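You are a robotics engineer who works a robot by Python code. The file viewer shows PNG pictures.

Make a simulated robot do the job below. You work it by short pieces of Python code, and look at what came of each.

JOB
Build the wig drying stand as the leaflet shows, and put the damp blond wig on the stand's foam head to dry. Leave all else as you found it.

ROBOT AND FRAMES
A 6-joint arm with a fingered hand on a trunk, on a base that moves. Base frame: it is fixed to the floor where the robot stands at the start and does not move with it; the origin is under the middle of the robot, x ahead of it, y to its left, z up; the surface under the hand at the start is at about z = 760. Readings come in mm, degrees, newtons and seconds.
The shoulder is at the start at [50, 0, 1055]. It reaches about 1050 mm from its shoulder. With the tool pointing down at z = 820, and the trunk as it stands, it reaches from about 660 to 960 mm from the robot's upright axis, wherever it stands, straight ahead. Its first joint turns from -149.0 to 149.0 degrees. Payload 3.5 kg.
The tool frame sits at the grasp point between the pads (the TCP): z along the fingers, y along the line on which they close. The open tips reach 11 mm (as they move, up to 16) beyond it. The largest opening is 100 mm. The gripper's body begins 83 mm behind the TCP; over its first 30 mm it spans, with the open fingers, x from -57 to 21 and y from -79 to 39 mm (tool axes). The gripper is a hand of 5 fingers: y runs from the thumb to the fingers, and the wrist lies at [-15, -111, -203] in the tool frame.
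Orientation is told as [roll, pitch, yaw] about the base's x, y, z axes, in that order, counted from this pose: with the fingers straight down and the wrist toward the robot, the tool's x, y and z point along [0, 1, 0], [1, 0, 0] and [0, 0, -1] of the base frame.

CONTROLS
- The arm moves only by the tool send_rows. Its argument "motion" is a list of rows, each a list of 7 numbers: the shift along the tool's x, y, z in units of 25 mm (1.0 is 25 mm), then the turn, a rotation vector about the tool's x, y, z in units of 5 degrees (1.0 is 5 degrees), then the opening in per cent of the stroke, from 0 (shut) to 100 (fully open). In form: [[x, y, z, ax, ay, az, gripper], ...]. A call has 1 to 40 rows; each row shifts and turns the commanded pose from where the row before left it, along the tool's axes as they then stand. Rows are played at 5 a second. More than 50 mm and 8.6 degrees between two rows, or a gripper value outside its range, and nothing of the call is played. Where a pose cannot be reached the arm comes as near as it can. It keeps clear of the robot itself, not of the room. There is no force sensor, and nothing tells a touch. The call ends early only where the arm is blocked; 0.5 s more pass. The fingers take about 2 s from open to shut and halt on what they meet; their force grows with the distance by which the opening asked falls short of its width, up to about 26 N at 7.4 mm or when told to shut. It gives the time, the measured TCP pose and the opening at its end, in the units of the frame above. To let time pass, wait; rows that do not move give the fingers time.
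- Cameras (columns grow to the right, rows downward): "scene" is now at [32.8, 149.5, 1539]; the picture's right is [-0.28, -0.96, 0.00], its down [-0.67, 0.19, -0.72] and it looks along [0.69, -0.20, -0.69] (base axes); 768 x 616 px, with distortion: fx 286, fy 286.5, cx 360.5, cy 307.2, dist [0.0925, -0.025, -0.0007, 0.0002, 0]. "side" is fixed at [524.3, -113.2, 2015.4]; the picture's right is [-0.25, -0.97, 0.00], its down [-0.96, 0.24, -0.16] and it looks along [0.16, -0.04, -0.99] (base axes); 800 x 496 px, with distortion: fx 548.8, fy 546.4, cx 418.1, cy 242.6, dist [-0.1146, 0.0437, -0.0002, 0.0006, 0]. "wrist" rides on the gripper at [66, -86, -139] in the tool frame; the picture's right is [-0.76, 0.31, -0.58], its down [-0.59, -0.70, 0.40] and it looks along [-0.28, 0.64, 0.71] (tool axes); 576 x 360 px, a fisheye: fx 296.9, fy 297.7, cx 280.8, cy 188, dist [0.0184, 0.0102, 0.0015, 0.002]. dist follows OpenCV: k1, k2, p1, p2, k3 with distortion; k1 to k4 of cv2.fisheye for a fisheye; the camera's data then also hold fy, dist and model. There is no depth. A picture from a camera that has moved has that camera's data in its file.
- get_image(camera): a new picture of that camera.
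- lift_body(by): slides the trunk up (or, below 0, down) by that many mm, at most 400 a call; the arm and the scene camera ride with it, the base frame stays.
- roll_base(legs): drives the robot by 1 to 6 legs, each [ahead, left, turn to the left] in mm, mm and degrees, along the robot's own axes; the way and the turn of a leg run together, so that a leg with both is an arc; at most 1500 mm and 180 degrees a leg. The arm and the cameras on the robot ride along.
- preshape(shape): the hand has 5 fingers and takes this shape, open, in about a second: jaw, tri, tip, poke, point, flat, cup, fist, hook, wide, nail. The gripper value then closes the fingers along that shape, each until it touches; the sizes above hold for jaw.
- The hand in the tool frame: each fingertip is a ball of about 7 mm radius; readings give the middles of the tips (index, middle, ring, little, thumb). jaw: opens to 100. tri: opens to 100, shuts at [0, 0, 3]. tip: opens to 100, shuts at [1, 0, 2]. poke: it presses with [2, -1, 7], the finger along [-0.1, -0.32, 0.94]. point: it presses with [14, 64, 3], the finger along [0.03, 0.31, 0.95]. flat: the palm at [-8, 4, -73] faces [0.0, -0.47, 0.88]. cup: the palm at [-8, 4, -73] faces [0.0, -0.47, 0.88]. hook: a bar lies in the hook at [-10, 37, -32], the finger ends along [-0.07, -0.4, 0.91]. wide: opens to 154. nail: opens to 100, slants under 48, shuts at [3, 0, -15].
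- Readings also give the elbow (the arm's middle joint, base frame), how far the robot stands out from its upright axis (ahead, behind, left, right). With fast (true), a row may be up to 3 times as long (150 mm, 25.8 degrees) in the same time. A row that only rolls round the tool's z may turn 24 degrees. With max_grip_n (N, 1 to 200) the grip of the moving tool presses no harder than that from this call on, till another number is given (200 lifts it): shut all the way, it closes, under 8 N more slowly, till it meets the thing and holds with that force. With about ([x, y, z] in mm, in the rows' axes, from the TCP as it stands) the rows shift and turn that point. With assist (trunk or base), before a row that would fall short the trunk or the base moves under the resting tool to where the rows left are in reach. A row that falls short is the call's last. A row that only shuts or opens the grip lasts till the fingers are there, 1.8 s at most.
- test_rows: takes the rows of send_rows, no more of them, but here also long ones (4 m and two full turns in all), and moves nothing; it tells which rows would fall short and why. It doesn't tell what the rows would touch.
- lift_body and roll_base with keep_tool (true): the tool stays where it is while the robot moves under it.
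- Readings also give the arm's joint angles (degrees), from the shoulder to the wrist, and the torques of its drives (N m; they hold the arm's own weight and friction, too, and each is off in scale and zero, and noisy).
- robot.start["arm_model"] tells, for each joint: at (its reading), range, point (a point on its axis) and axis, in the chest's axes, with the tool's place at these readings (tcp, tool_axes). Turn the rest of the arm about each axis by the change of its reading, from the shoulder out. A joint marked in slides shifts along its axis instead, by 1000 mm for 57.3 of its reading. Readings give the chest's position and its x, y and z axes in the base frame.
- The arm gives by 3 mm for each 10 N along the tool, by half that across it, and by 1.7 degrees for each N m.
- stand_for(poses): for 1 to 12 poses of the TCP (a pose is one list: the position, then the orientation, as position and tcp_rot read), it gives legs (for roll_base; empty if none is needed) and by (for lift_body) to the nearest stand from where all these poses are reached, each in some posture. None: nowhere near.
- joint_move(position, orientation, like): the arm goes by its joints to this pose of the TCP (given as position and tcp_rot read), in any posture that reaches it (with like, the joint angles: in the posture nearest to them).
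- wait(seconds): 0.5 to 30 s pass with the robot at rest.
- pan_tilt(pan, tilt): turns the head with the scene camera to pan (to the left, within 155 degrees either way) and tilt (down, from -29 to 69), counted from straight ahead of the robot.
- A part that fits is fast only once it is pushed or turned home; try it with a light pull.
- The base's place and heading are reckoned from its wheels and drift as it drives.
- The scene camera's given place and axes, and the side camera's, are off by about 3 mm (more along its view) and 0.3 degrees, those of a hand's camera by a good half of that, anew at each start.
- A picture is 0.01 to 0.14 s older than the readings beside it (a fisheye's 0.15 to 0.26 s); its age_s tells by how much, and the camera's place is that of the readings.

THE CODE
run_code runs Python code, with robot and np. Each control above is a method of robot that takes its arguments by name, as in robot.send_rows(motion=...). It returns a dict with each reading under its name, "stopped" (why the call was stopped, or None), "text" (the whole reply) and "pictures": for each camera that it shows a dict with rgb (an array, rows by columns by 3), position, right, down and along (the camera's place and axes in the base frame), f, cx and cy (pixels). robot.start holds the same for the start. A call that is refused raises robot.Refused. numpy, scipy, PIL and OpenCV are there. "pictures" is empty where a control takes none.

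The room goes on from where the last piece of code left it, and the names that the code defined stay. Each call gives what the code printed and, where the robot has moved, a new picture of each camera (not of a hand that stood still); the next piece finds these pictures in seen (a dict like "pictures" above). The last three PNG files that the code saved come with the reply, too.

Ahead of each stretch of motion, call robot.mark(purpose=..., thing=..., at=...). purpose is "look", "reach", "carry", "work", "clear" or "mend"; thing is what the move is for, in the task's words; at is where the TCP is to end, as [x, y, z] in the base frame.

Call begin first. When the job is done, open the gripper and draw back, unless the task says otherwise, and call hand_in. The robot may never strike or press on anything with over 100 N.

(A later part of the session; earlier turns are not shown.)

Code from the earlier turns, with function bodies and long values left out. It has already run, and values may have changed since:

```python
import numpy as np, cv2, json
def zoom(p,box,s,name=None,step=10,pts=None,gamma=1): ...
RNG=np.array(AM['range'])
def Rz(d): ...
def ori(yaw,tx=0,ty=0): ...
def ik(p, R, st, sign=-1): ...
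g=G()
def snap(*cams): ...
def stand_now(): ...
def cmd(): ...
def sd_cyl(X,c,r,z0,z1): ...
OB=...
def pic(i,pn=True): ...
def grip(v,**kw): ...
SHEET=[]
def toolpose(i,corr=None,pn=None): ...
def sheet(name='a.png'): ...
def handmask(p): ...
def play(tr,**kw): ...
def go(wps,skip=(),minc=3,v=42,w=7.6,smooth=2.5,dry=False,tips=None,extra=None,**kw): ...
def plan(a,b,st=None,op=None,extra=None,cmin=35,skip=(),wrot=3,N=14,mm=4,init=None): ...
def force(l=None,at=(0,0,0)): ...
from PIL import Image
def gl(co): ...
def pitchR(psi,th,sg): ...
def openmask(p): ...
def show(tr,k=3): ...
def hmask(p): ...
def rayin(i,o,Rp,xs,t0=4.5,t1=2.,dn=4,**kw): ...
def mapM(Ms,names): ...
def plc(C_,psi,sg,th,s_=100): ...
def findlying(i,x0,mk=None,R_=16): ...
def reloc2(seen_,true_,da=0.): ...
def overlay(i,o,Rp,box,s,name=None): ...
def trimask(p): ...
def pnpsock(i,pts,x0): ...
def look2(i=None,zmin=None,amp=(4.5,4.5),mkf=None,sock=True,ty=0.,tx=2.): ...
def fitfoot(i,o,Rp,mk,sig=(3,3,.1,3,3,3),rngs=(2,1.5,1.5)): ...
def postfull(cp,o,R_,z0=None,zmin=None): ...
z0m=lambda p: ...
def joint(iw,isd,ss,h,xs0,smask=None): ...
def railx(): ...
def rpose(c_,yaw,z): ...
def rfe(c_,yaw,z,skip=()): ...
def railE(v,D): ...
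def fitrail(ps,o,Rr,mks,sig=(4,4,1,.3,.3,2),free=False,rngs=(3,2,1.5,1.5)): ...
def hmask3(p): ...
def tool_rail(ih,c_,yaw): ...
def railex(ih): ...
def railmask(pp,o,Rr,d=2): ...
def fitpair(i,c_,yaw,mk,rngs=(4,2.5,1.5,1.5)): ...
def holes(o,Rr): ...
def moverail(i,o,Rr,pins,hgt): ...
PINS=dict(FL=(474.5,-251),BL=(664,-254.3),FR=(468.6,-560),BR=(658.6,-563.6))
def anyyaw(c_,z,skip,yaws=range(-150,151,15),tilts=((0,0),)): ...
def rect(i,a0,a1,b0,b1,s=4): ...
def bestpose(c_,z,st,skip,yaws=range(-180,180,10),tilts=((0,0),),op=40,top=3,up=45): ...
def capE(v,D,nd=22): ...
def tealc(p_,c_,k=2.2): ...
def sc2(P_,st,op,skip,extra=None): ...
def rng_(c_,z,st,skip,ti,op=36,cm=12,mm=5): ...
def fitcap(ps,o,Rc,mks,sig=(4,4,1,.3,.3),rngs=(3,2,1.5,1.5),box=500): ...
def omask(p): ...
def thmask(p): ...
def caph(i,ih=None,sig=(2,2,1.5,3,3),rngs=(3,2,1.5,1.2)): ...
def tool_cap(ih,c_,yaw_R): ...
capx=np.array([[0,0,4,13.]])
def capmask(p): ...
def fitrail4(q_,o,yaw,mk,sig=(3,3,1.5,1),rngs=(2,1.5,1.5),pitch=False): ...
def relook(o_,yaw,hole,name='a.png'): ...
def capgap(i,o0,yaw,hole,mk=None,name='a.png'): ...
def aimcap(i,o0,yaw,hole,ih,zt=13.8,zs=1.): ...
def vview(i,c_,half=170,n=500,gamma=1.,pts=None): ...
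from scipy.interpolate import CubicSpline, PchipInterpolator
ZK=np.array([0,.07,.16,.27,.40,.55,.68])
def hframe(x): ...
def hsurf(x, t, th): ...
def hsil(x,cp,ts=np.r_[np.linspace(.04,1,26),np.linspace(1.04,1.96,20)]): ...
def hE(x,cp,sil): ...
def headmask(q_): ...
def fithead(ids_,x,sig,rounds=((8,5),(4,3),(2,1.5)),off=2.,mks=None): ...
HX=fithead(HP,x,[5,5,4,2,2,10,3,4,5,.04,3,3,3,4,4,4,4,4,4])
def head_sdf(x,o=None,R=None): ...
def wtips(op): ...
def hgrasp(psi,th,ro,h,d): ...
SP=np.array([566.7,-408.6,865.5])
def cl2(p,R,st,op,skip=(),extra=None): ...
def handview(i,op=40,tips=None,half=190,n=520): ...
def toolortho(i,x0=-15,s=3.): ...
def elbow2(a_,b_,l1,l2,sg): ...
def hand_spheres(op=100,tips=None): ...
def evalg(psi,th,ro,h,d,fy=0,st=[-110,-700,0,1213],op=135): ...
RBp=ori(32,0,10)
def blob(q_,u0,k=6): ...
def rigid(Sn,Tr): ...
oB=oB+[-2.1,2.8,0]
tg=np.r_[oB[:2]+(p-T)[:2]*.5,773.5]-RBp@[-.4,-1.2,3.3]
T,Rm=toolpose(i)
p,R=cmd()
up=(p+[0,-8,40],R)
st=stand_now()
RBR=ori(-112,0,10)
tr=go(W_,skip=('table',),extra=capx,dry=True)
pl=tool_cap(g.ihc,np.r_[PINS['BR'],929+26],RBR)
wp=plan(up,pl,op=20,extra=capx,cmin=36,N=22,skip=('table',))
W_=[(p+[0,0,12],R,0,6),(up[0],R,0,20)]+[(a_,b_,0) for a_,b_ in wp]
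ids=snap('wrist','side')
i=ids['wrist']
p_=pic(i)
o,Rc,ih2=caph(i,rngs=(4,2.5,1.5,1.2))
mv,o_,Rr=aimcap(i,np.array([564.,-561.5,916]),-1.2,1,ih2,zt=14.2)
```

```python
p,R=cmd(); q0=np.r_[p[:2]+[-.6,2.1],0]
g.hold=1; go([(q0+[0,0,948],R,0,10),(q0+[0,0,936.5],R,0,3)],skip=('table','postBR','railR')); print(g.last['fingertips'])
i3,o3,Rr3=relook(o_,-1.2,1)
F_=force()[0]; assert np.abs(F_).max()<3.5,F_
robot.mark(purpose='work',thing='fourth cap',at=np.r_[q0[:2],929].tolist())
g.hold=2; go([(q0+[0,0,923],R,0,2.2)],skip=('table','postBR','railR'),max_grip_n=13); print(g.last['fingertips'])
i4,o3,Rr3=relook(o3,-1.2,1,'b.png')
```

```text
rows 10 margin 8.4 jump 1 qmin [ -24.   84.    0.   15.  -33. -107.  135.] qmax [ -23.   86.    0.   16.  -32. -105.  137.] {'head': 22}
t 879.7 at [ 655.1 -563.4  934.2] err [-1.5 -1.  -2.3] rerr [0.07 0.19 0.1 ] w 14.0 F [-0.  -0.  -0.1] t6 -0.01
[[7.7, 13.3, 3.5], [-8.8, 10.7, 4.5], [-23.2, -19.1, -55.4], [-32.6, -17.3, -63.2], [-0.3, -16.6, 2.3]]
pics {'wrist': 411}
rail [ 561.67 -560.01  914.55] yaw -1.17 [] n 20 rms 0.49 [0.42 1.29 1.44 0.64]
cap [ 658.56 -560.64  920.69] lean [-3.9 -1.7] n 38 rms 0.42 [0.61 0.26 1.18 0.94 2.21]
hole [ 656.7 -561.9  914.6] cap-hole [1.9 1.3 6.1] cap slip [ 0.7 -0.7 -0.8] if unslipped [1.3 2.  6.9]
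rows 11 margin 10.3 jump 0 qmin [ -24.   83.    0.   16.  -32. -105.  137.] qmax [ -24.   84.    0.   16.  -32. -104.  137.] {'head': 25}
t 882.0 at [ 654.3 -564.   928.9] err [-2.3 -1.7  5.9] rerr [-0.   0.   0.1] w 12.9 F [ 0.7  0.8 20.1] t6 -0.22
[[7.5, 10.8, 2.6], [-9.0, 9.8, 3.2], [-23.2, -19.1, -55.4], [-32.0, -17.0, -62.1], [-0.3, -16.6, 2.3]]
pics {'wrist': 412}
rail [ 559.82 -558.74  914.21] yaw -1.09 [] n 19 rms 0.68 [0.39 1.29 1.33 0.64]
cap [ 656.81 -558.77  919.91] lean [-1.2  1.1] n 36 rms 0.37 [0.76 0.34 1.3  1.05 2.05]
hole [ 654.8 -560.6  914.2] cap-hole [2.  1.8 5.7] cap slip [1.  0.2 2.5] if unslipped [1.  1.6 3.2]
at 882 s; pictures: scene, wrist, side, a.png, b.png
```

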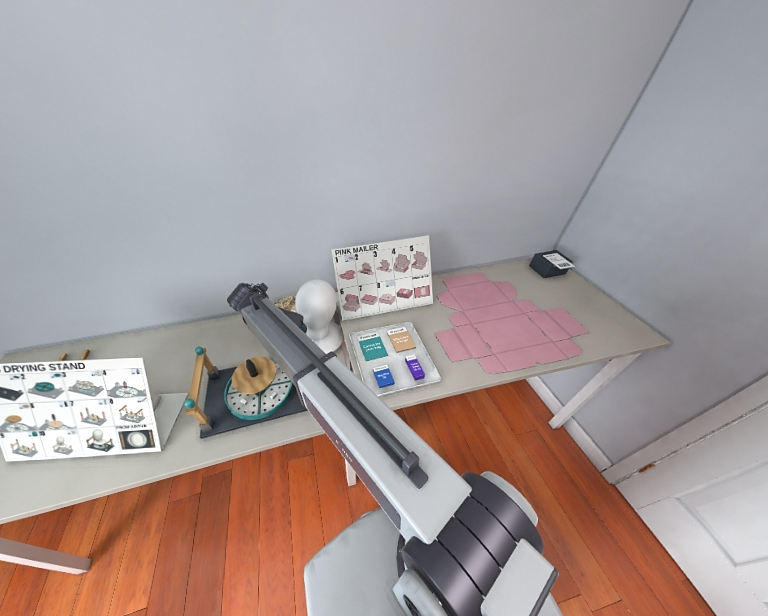

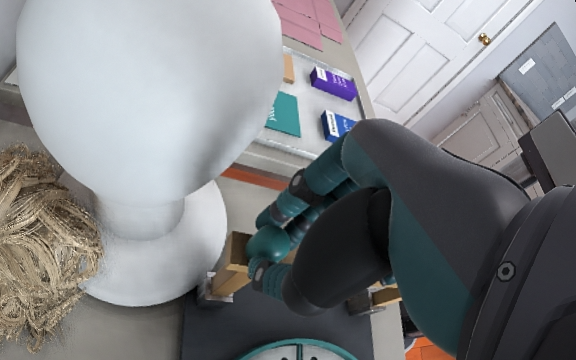

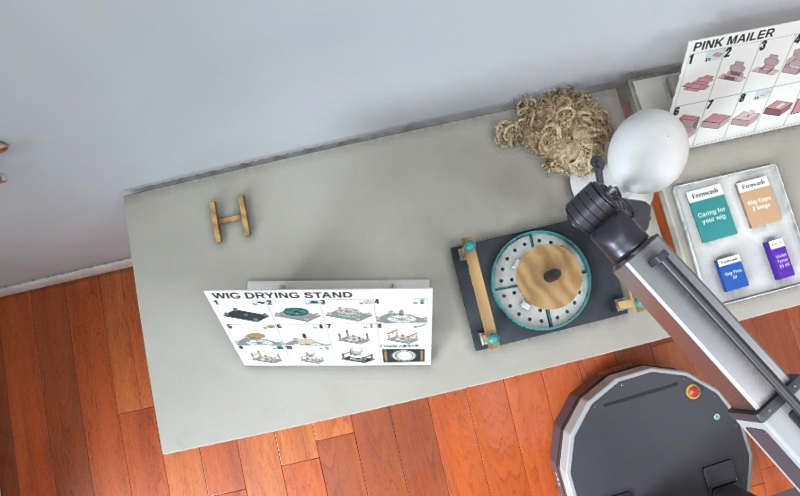

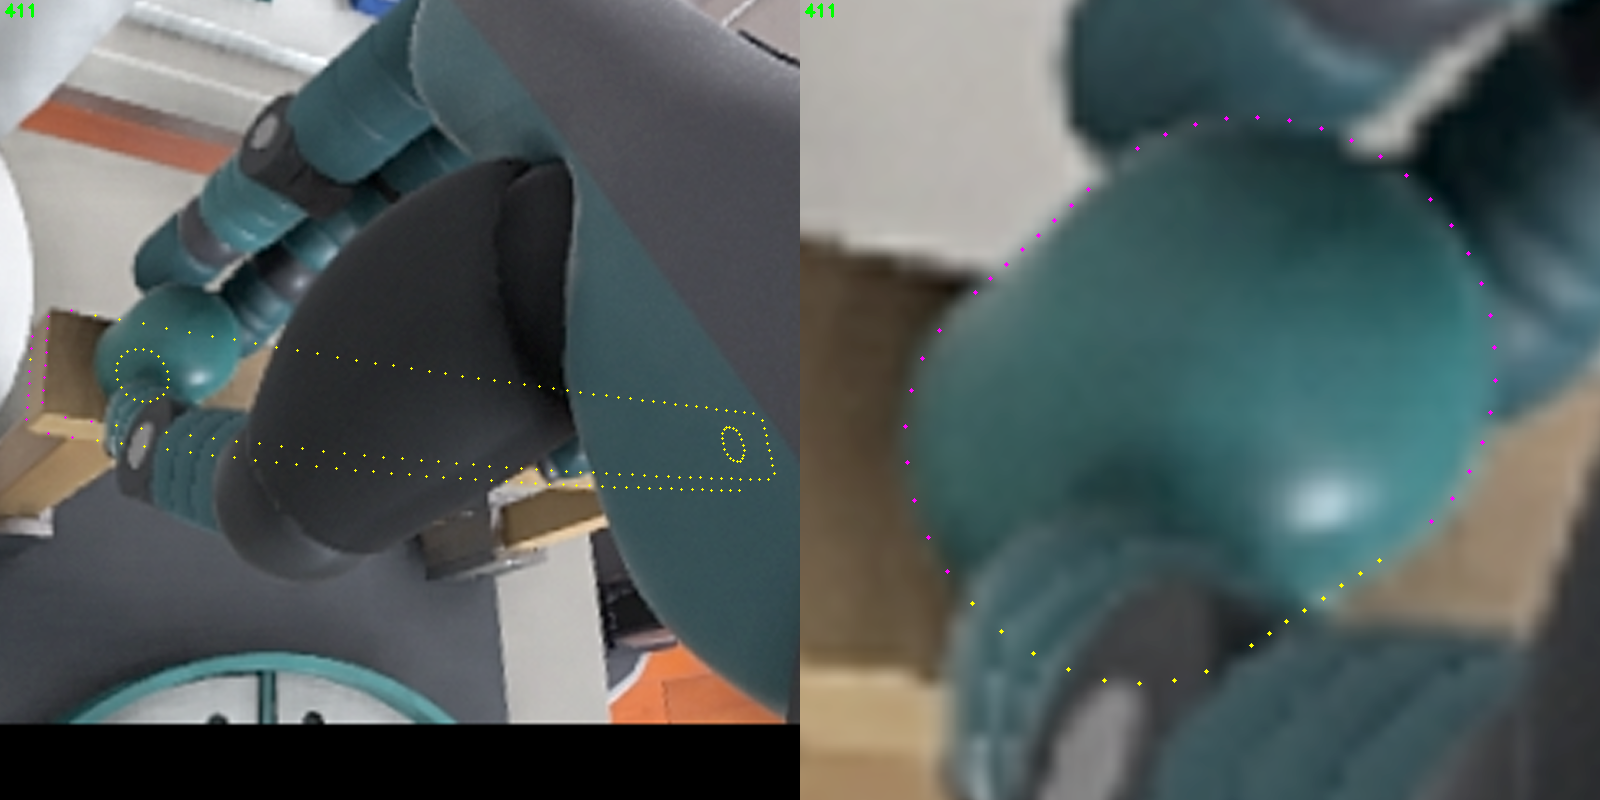

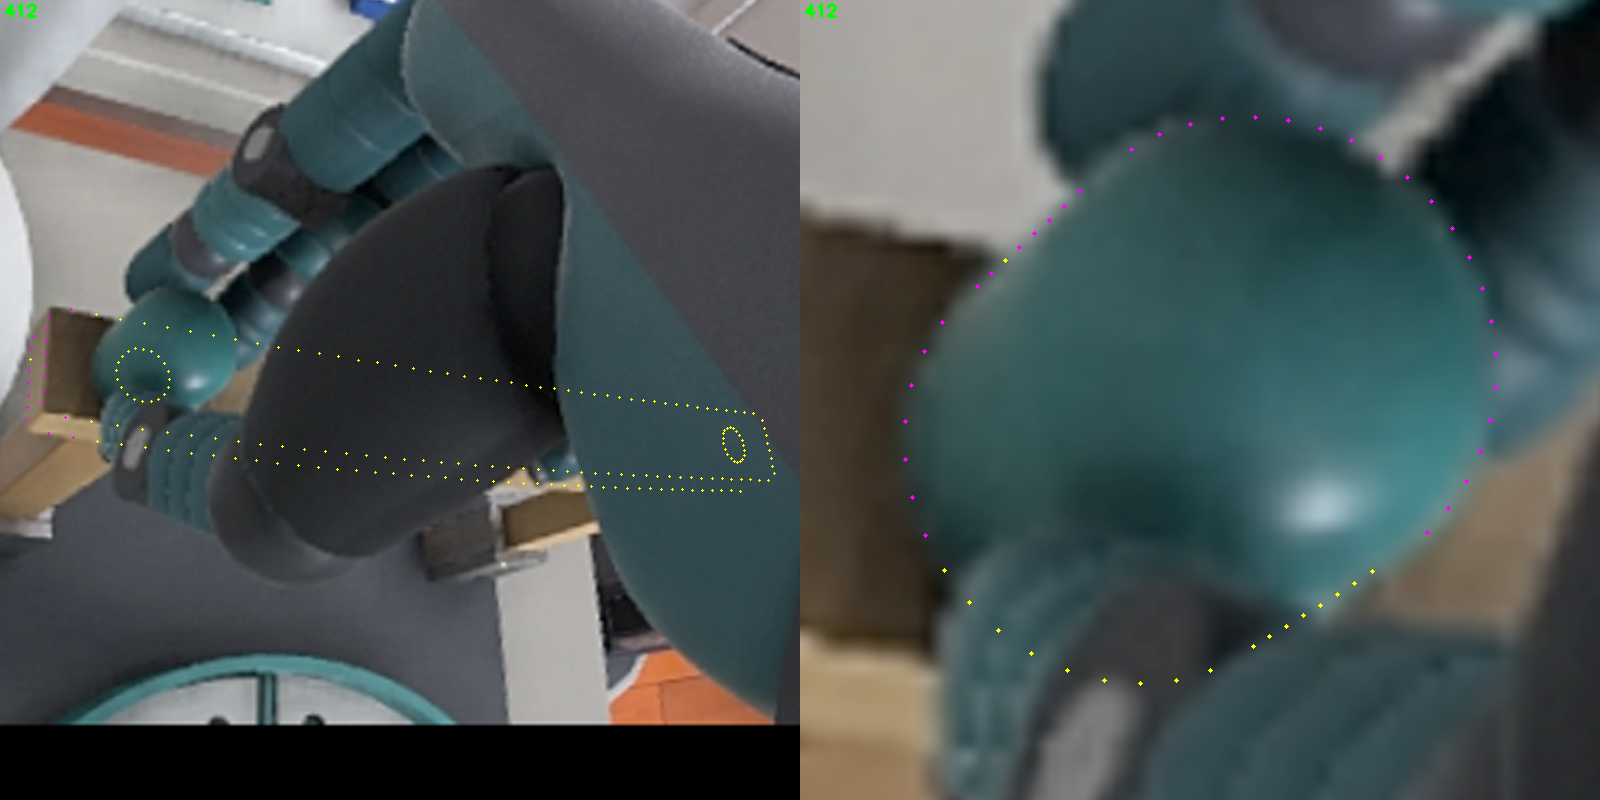

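```python
p,R=cmd(); g.hold=2; go([(np.r_[p[:2],932],R,0,4.5),(np.r_[p[:2],938.5],R,0,2.5)],skip=('table','postBR','railR')); print(g.last['fingertips'])
i5=snap('wrist')['wrist']
Image.fromarray(np.hstack([zoom(pic(k),(180,200,305,320),4.2,gamma=.6,step=20) for k in (i3,i4,i5)])).save('a.png')
```

```text
rows 10 margin 10.2 jump 0 qmin [ -23.   83.    0.   16.  -32. -105.  137.] qmax [ -23.   84.    0.   16.  -32. -104.  137.] {'head': 25}
t 884.1 at [ 654.5 -562.9  935.9] err [-2.1 -0.6 -2.6] rerr [-0.09  0.04  0.2 ] w 11.3 F [-0.6  0.  -0.2] t6 0.05
[[9.0, 10.3, 2.3], [-9.5, 9.1, 2.4], [-23.2, -19.1, -55.4], [-32.0, -17.0, -62.1], [0.3, -17.7, 2.9]]
pics {'wrist': 413}
at 884 s; pictures: scene, wrist, side, a.png
```

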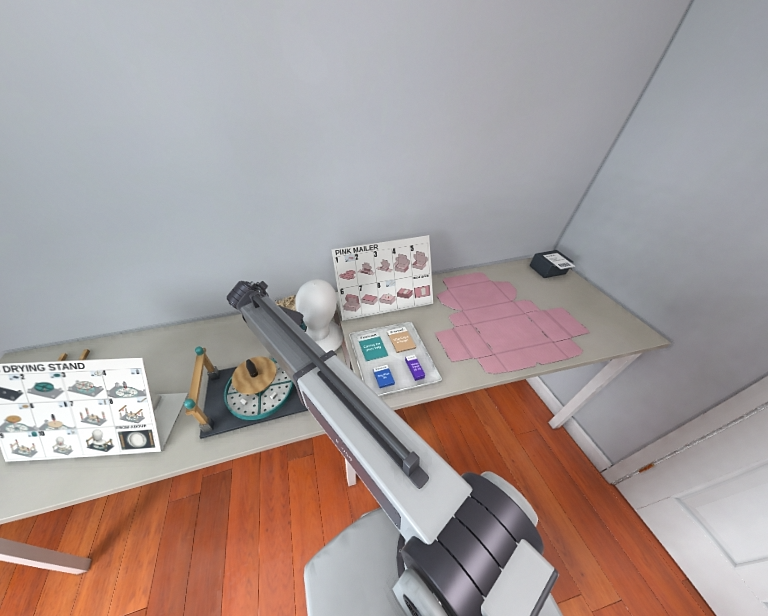

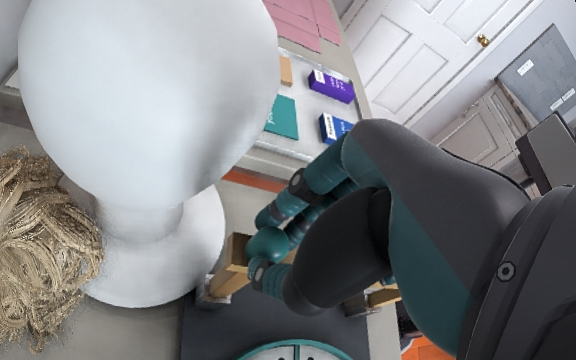

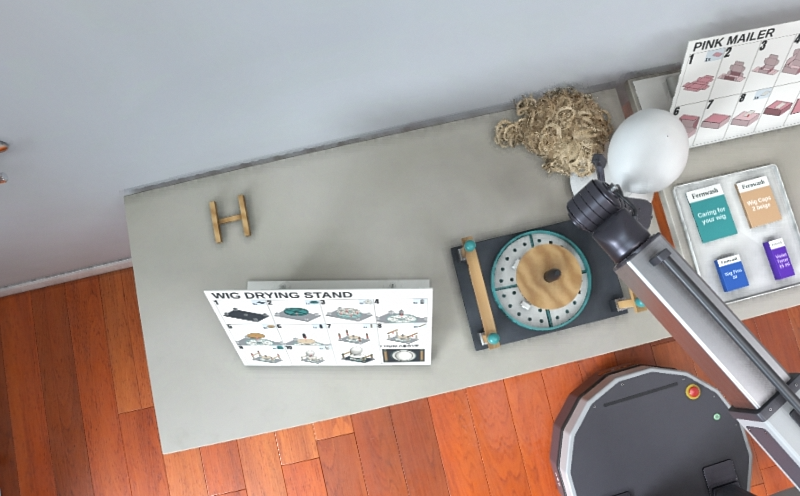

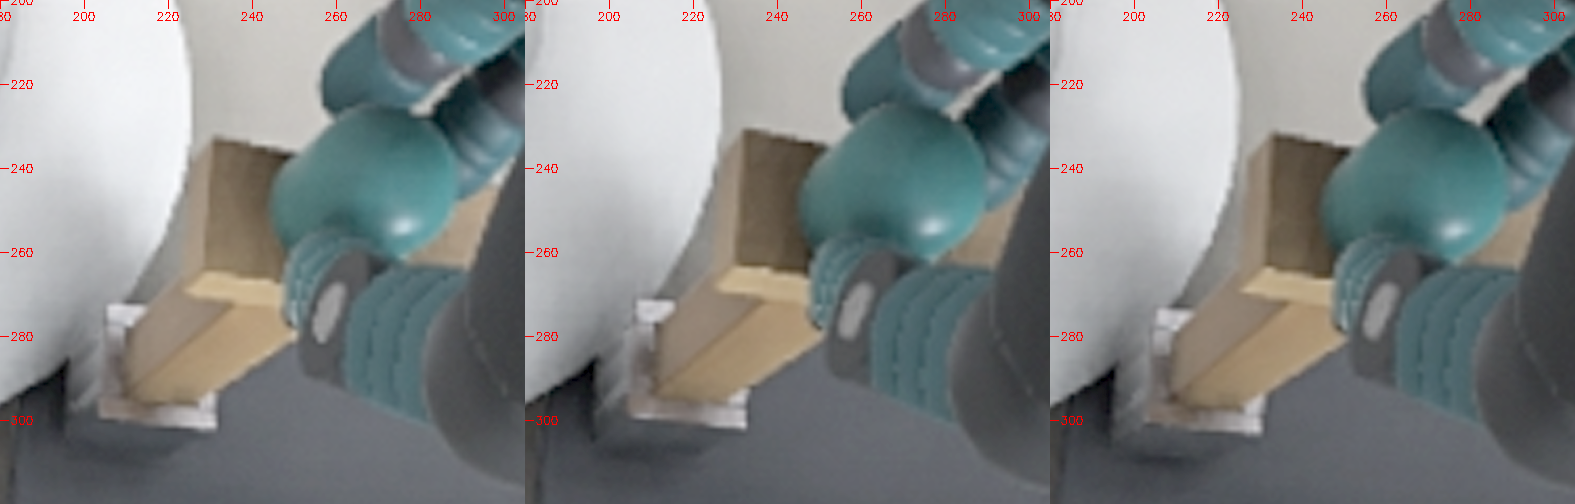

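```python
p,R=cmd(); g.hold=0; pz=np.r_[p[:2],927.5]
go([(pz,R,0,4)],skip=('table','postBR','railR'))
robot.mark(purpose='clear',thing='fourth cap',at=(pz+[-40,10,70]).tolist())
play([(pz+[0,0,3.5],R,0.),(pz+[0,0,3.5],R,36.)],max_grip_n=8); print(g.last['fingertips'])
if g.last['gripper_width']<30: grip(36)
OB['capBR']=lambda X:sd_cyl(X,(658,-563),11,917,942)
g.hold=1; go([(pz+[0,0,34],R,36,16),(pz+[-30,0,68],ori(-100,0,6),42)],skip=('table','postBR','railR','capBR'))
ids=snap('wrist','side','scene')
```

```text
rows 6 margin 10.3 jump 0 qmin [ -23.   83.    0.   16.  -32. -105.  137.] qmax [ -23.   84.    0.   16.  -32. -104.  137.] {'head': 25}
t 885.5 at [ 655.5 -562.5  930.5] err [-1.1 -0.1  3. ] rerr [-0.13 -0.06  0.2 ] w 14.7 F [-0.7  0.8 11.9] t6 -0.08
t 887.3 at [ 654.8 -562.7  927.5] err [-1.8 -0.4 -3.5] rerr [-0.09  0.04  0.1 ] w 38.8 F [-0.1  0.   0.3] t6 -0.0
[[9.1, 24.7, 4.0], [-8.6, 26.6, 2.6], [-23.0, -18.1, -42.1], [-33.2, -15.8, -52.0], [0.1, -27.0, 2.7]]
rows 8 margin 9.1 jump 5 qmin [ -24.   84.    0.   13.  -34. -106.  123.] qmax [ -23.   89.    0.   16.  -32. -105.  137.] {'head': 23}
t 889.1 at [ 624.5 -562.8  994. ] err [-2.1 -0.4 -1.5] rerr [-0.1   0.02  0.1 ] w 41.9 F [0.2 0.2 0.5] t6 -0.01
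pics {'wrist': 414, 'side': 415, 'scene': 416}
at 889 s; pictures: scene, wrist, side
```

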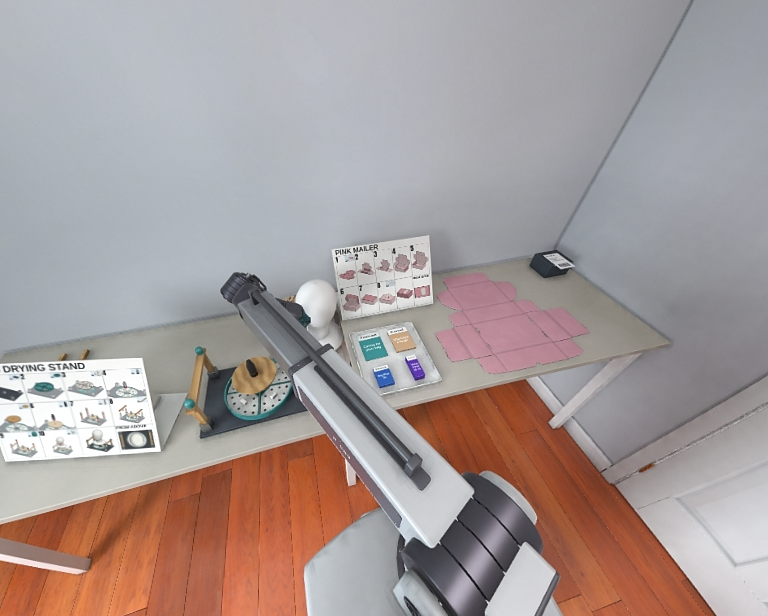

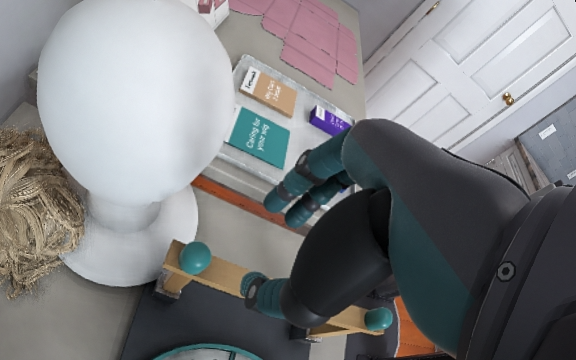

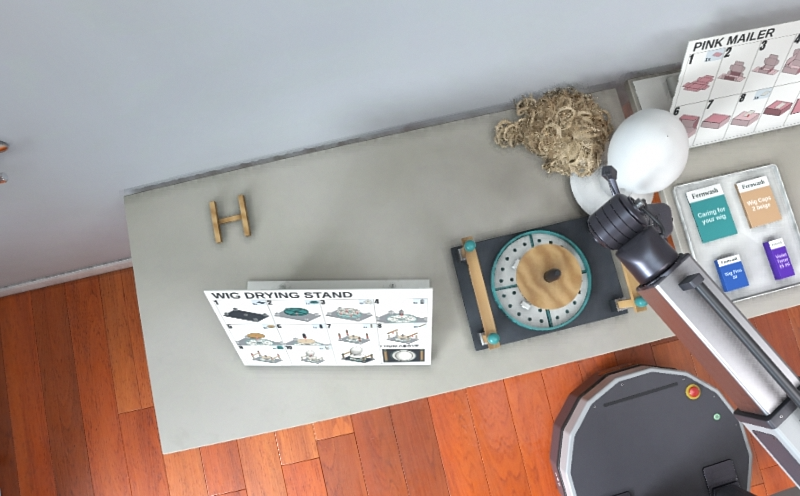

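```python
HP2=(414,409,412,407,405,404,403,388,340)
x=HX.copy()
HX2=fithead(HP2,x,[5,5,4,2,2,10,3,4,5,.04,3,3,3,4,4,4,4,4,4],rounds=((8,5),(4,3),(2.5,1.5),(2,1.5))); sheet()
```

```text
[ 750.21 -643.32  769.45    3.05    2.19  -25.46  104.6    31.26  274.39    0.87   51.99   50.58   50.31   58.07   72.55   83.93   86.22    6.26    0.68] rms 0.50 n 676 
 sd [0.7 0.7 0.6 0.1 0.2 0.9 0.2 0.4 0.6 0.  0.3 0.4 0.3 0.3 0.3 0.3 0.2 0.6 0.8] 
 off [-4.2  2.1 -2.6  0.8 -4.8  3.  20.2  3.8 -0.5 -0.8 -1.8  1.1 -1.3 -1.7 -3.6 -4.7 -1.5 -3.5]
at 889 s; pictures: a.png
```

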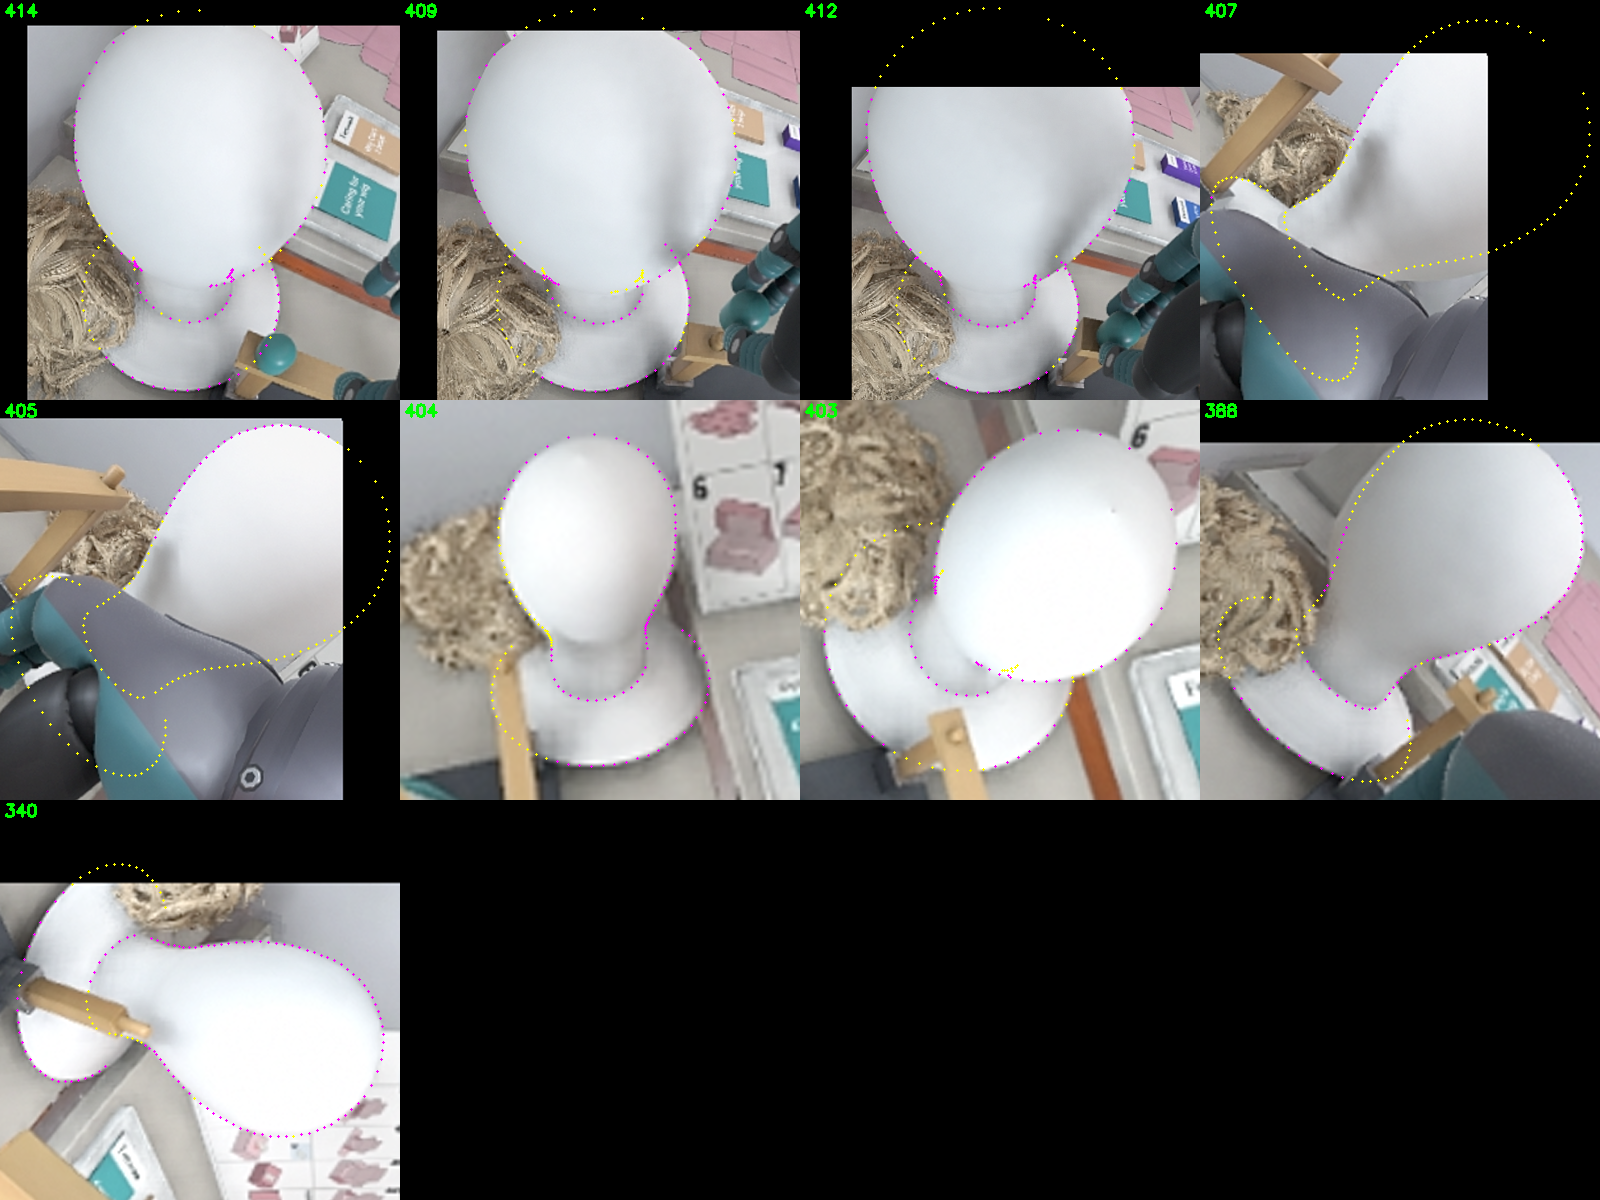

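```python
def hsurf(x,t,th):
    Rf,zf,H=x[6:9]; zk=zf+ZK*(H-zf); t=np.asarray(t,float); ph=np.clip(t-1,0,1)*np.pi/2; z=np.where(t<=1,zf+(zk[-1]-zf)*t,zk[-1]+(H-zk[-1])*np.sin(ph)); zc=np.minimum(z,zk[-1])
    bc=('natural',(1,0.)); a_=CubicSpline(zk,x[10:17],bc_type=bc)(zc)*np.cos(ph); b_=CubicSpline(zk,x[17:24],bc_type=bc)(zc)*np.cos(ph); e=CubicSpline(zk,x[24:31],bc_type=bc)(zc)
    return np.stack([e+a_*np.cos(th),b_*np.sin(th),z+0*th],-1)
def headmask(q_):
    im=q_['rgb'].astype(float); br=((im[...,0]-im[...,2])/(im[...,0]+im[...,2]+10)>.13)&(im[...,1]>im[...,2]+6)
    m=cv2.dilate(cv2.morphologyEx(br.astype(np.uint8),cv2.MORPH_CLOSE,np.ones((5,5),np.uint8)),np.ones((3,3),np.uint8))
    if q_['model']=='fisheye': m|=cv2.dilate(omask(q_)|trimask(q_)|handmask(q_),np.ones((9,9),np.uint8))
    return m
x=np.r_[747,-643,769.5,4,3,-25,104,32,274,1, 52,51,51,61,76,86,88, 44,43,43,51,63,72,74, 0,0,2,7,6,2,0]
SIGH=np.r_[5,5,4,2,2,10,3,4,5,0,[3]*7,[3]*7,[2,2,3,4,4,4,4]]
HP2=(414,409,412,405,404,403,388,389,340,364,283,381,394,392,359)
HX=fithead(HP2,x,SIGH,rounds=((7,5),(4,3),(2.5,1.5),(2,1.5)),off=1.2); sheet()
```

```text
[ 747.39 -643.57  770.31    3.53    2.3   -28.01  105.04   32.63  273.25    1.     46.54   42.24   47.77   66.79   80.81   87.86   87.71   46.33   46.2
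   43.43   51.65   64.08   72.93   74.51   -6.23   -5.6     0.83   11.11   10.19    5.15    0.27] rms 0.49 n 1294 
 sd [0.4 0.4 0.3 0.1 0.2 0.5 0.2 0.3 0.3 0.5 0.6 0.4 0.5 0.3 0.3 0.2 0.2 0.4 0.2 0.2 0.2 0.2 0.2 0.5 0.5 0.4 0.6 0.5 0.6 0.6] 
 off [-0.5  2.7  1.1  1.6 -1.3  3.3  0.2 -0.2  0.7  2.9  1.9 -1.1  0.2 -2.2  0.8 -2.4  1.4 -2.2 -0.  -4.3 -2.1  0.5 -4.6 -1.8  0.7  0.5 -0.6  3.7  1.9 -1. ]
at 889 s; pictures: a.png
```

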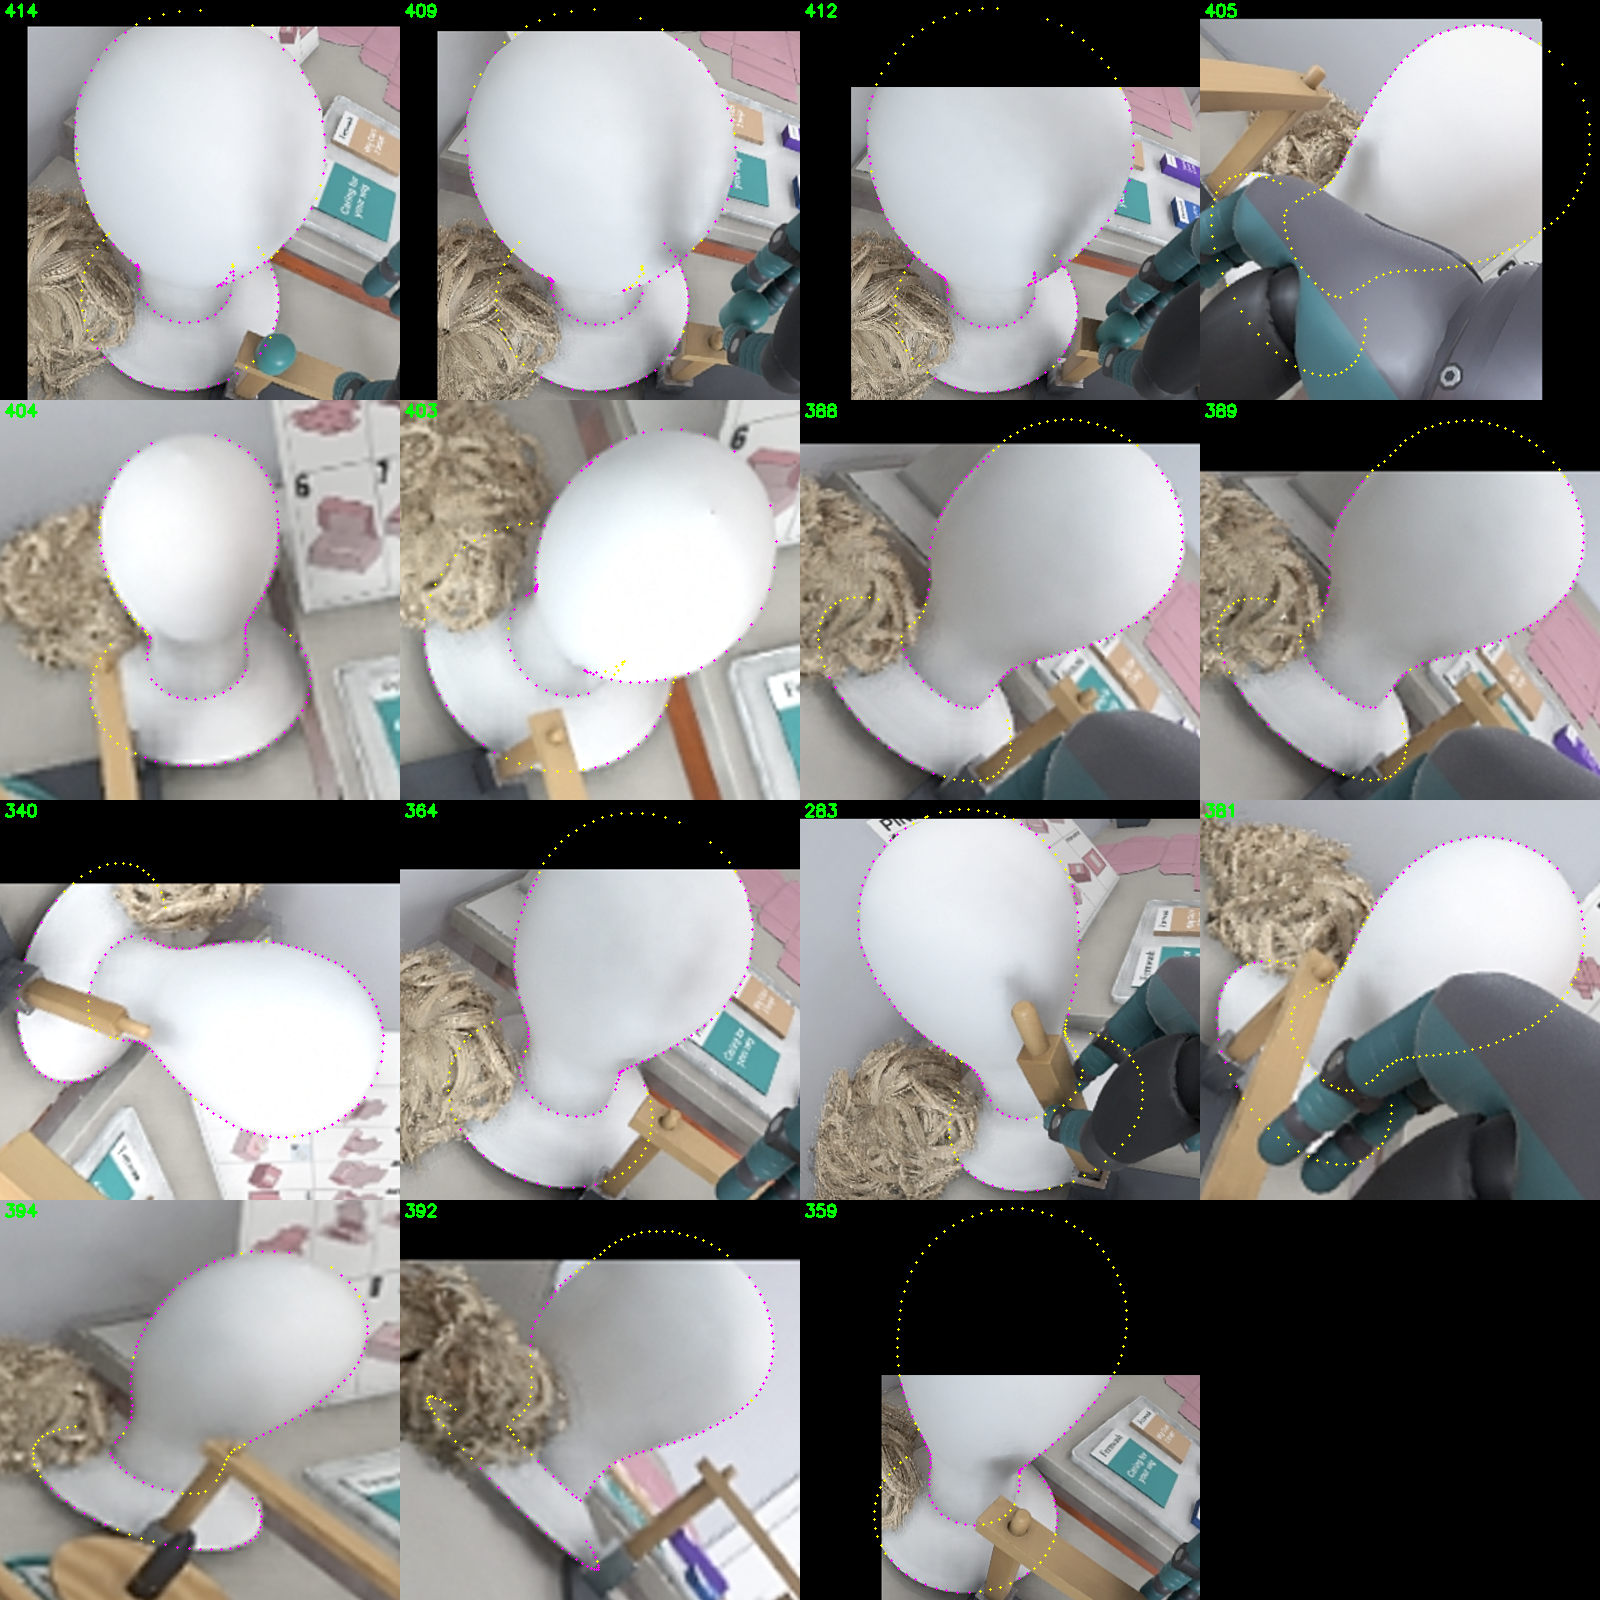

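```python
def head_sdf(x,o=None,R=None):
    if o is None: o,R=hframe(x)
    from scipy.spatial import cKDTree
    t,th=np.meshgrid(np.r_[np.linspace(0,1,70),np.linspace(1.02,1.995,48)],np.radians(np.arange(0,360,2.))); t,th=t.ravel(),th.ravel(); S=hsurf(x,t,th); n=np.cross(hsurf(x,t,th+1e-3)-S,hsurf(x,t+1e-3,th)-S); n/=np.linalg.norm(n,axis=1)[:,None]; kd=cKDTree(S); Rf,zf=x[6:8]; nf=np.array([zf,Rf-46.]); nf/=np.linalg.norm(nf)
    def f(X):
        L=(X-o)@R; d=np.maximum(np.hypot(L[:,0],L[:,1])-95,np.maximum(L[:,2]-275,-L[:,2])); near=d<70; d=d.copy()
        if near.any(): dd,j=kd.query(L[near]); d[near]=np.where(((L[near]-S[j])*n[j]).sum(1)<0,-dd,dd)
        r0=np.hypot(L[:,0],L[:,1]); ft=np.maximum.reduce([(r0-Rf)*nf[0]+(L[:,2]-2)*nf[1],-L[:,2],L[:,2]-zf,r0-Rf])
        return np.minimum(d,ft)
    return f
OB['head']=head_sdf(HX); oH,RH=hframe(HX)
ik0=ik if not hasattr(g,'sign') else ik0
g.sign=-1
def ik(p,R,st,sign=None): return ik0(p,R,st,g.sign if sign is None else sign)
def margin(q):
    m=np.minimum(q-RNG[:,0],RNG[:,1]-q); m[2]=99; m[3]*=17.45/3; q6,q7=(q[5],q[6]) if q[5]<0 else (-q[5],(q[6]+360)%360-180)
    lim=np.interp(q7,[-150,-105,-90,-78,-72,-60,-45,0],[-150,-105,-90,-85.5,-85.5,-95,-110,-155])
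    return min(m.min(),q6-lim)
st=stand_now(); print(np.round(st,1),ik(*cmd(),st)[0].round(1),g.last['joint angles'])
def hgrasp(psi,th,ro,h,d,s=0):
    Rg=pitchR(psi,th,1)@Rz(ro+1e-9); return np.array([-3,0,h])+Rg[:,2]*d+Rg[:,1]*s,Rg
g.newm=True
def cmin_(ps_,op,skip=()):
    c1={}
    for p,R in ps_:
        for k,v in cl2(p,R,st,op,skip).items(): c1[k]=min(c1.get(k,999),v)
    return {k:round(v) for k,v in c1.items() if v<26}
for psi in (48,52,56):
    for th,ro,h,d in ((5,-10,72,10),(8,-10,71,10),(8,-7,73,10),(8,-10,71,4)):
        pg,Rg=hgrasp(psi,th,ro,h,d); p,R=oH+RH@pg,RH@Rg; fy=min(0,47-psi); Q=Rz(fy+1e-9)
        print(psi,th,ro,h,d,'pick',cmin_([(p-R[:,2]*b_+R[:,1]*b_*.12,R) for b_ in (0,20,40,60,80)],132),'| place',fy,cmin_([(SP+Q@pg,Q@Rg)],115,('head','spk2')),ik(p,R,st,1)[0][3:].round(0),ik(SP+Q@pg,Q@Rg,st,1)[0][3:].round(0))
```

```text
[ -81.8 -747.     0.6 1212.9] [ -24.4   88.6    0.    13.1  -34.  -105.   122.8] [-24.7, 88.5, 0.0, 13.0, -34.0, -104.8, 122.8]
48 5 -10 72 10 pick {'table2': 25, 'head': -2, 'sockets': 9, 'postBR': 19, 'postFR': 14, 'railR': 4, 'capFR': 17, 'tray2': 11} | place -1 {'column': 25} [12. 48. 43. 43.] [ 4. 39. 41. 47.]
48 8 -10 71 10 pick {'head': -2, 'sockets': 15, 'postBR': 19, 'postFR': 14, 'railR': 4, 'capFR': 20, 'tray2': 15} | place -1 {} [12. 50. 40. 39.] [ 4. 41. 38. 43.]
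48 8 -7 73 10 pick {'head': 0, 'sockets': 18, 'postBR': 19, 'postFR': 14, 'railR': 7, 'capFR': 21, 'tray2': 13} | place -1 {} [11. 53. 39. 39.] [ 4. 45. 37. 42.]
48 8 -10 71 4 pick {'head': -1, 'sockets': 14, 'postBR': 18, 'postFR': 13, 'railR': 6, 'capFR': 25, 'tray2': 14} | place -1 {} [11. 50. 40. 40.] [ 4. 41. 38. 43.]
52 5 -10 72 10 pick {'table': 26, 'table2': 23, 'head': -3, 'sockets': 22, 'postBR': 21, 'railR': 15, 'tray2': 8, 'boxes2': 26} | place -5 {'column': 24} [12. 41. 40. 49.] [ 4. 39. 41. 47.]
52 8 -10 71 10 pick {'head': -3, 'sockets': 24, 'postBR': 21, 'railR': 14, 'tray2': 12, 'boxes2': 25} | place -5 {} [11. 43. 37. 45.] [ 4. 42. 38. 43.]
52 8 -7 73 10 pick {'table2': 26, 'head': -1, 'postBR': 21, 'railR': 17, 'tray2': 11} | place -5 {} [11. 46. 36. 45.] [ 4. 45. 37. 42.]
52 8 -10 71 4 pick {'head': -2, 'sockets': 23, 'postBR': 21, 'railR': 17, 'tray2': 13, 'boxes2': 22} | place -5 {} [11. 43. 37. 46.] [ 4. 41. 38. 43.]
56 5 -10 72 10 pick {'table': 25, 'table2': 21, 'head': -5, 'sockets': 24, 'postBR': 24, 'railR': 26, 'tray2': 6, 'boxes2': 21} | place -9 {'column': 24} [12. 33. 37. 56.] [ 4. 39. 41. 47.]
56 8 -10 71 10 pick {'head': -4, 'sockets': 24, 'postBR': 24, 'railR': 24, 'tray2': 11, 'boxes2': 20} | place -9 {} [11. 35. 35. 52.] [ 4. 42. 38. 43.]
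56 8 -7 73 10 pick {'table2': 25, 'head': -2, 'postBR': 24, 'tray2': 9, 'boxes2': 21} | place -9 {} [11. 37. 33. 52.] [ 4. 45. 37. 42.]
56 8 -10 71 4 pick {'table2': 26, 'head': -3, 'sockets': 23, 'postBR': 23, 'tray2': 11, 'boxes2': 17} | place -9 {} [11. 34. 35. 52.] [ 4. 41. 38. 43.]
at 889 s; pictures: none, as the robot has not moved
```

```python
def worst(p,R,op,key='head',n=4):
    C,r=hand_spheres(op,wtips(op)); d=OB[key](p+C@R.T)-r; j=np.argsort(d)[:n]; return [(C[k].round().astype(int).tolist(),round(d[k])) for k in j]
for GP in ((54,8,-8,73,8,0),(54,8,-8,73,8,5),(54,5,-6,76,8,5),(54,5,-6,78,6,5)):
    pg,Rg=hgrasp(*GP); p,R=oH+RH@pg,RH@Rg; print(GP)
    for op in (140,120,100,90): print('  ',op,worst(p,R,op,n=5))
for pw in (47,50,54):
    pg,Rg=hgrasp(pw,6,-7,75,8,3); print(pw,cmin_([(SP+pg,Rg)],100,('head','spk2')),cmin_([(SP+pg,Rg)],130,('head','spk2')))
```

```text
(54, 8, -8, 73, 8, 0)
   140 [([6, 75, -13], 1), ([3, 22, -81], 8), ([7, 79, -31], 8), ([8, 43, -67], 9), ([8, 30, -74], 9)]
   120 [([7, 65, -5], -6), ([7, 71, -22], -1), ([7, 67, -34], 2), ([7, 63, -45], 4), ([7, 52, -55], 5)]
   100 [([7, 56, 1], -14), ([7, 63, -16], -8), ([7, 60, -28], -6), ([7, 57, -39], -2), ([8, 48, -51], 0)]
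   90 [([7, 56, 1], -14), ([7, 63, -16], -8), ([7, 60, -28], -6), ([7, 57, -39], -2), ([8, 48, -51], 0)]
(54, 8, -8, 73, 8, 5)
   140 [([6, 75, -13], 5), ([3, 22, -81], 9), ([8, 30, -74], 11), ([8, 43, -67], 11), ([7, 79, -31], 11)]
   120 [([7, 65, -5], -4), ([7, 71, -22], 3), ([7, 67, -34], 5), ([7, 52, -55], 7), ([7, 63, -45], 7)]
   100 [([7, 56, 1], -11), ([7, 63, -16], -5), ([7, 60, -28], -2), ([1, -51, -37], -1), ([7, 57, -39], 1)]
   90 [([7, 56, 1], -11), ([7, 63, -16], -5), ([7, 60, -28], -2), ([1, -51, -37], -1), ([7, 57, -39], 1)]
(54, 5, -6, 76, 8, 5)
   140 [([6, 75, -13], 5), ([-39, 22, -81], 9), ([-44, 22, -75], 10), ([-39, 2, -90], 10), ([3, 22, -81], 10)]
   120 [([7, 65, -5], -4), ([7, 71, -22], 4), ([7, 67, -34], 6), ([7, 52, -55], 9), ([7, 63, -45], 9)]
   100 [([7, 56, 1], -11), ([7, 63, -16], -4), ([1, -51, -37], -1), ([7, 60, -28], -1), ([1, -43, -53], 1)]
   90 [([7, 56, 1], -11), ([7, 63, -16], -4), ([1, -51, -37], -1), ([7, 60, -28], -1), ([1, -43, -53], 1)]
(54, 5, -6, 78, 6, 5)
   140 [([6, 75, -13], 5), ([3, 22, -81], 11), ([-39, 22, -81], 12), ([-44, 22, -75], 13), ([7, 79, -31], 13)]
   120 [([7, 65, -5], -4), ([7, 71, -22], 4), ([7, 67, -34], 6), ([-11, 67, -2], 9), ([7, 63, -45], 9)]
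   100 [([7, 56, 1], -12), ([7, 63, -16], -4), ([7, 60, -28], -1), ([1, -51, -37], -1), ([1, -58, -9], 1)]
   90 [([7, 56, 1], -12), ([7, 63, -16], -4), ([7, 60, -28], -1), ([1, -51, -37], -1), ([1, -58, -9], 1)]
47 {} {}
50 {} {}
54 {} {}
at 889 s; pictures: none, as the robot has not moved
```

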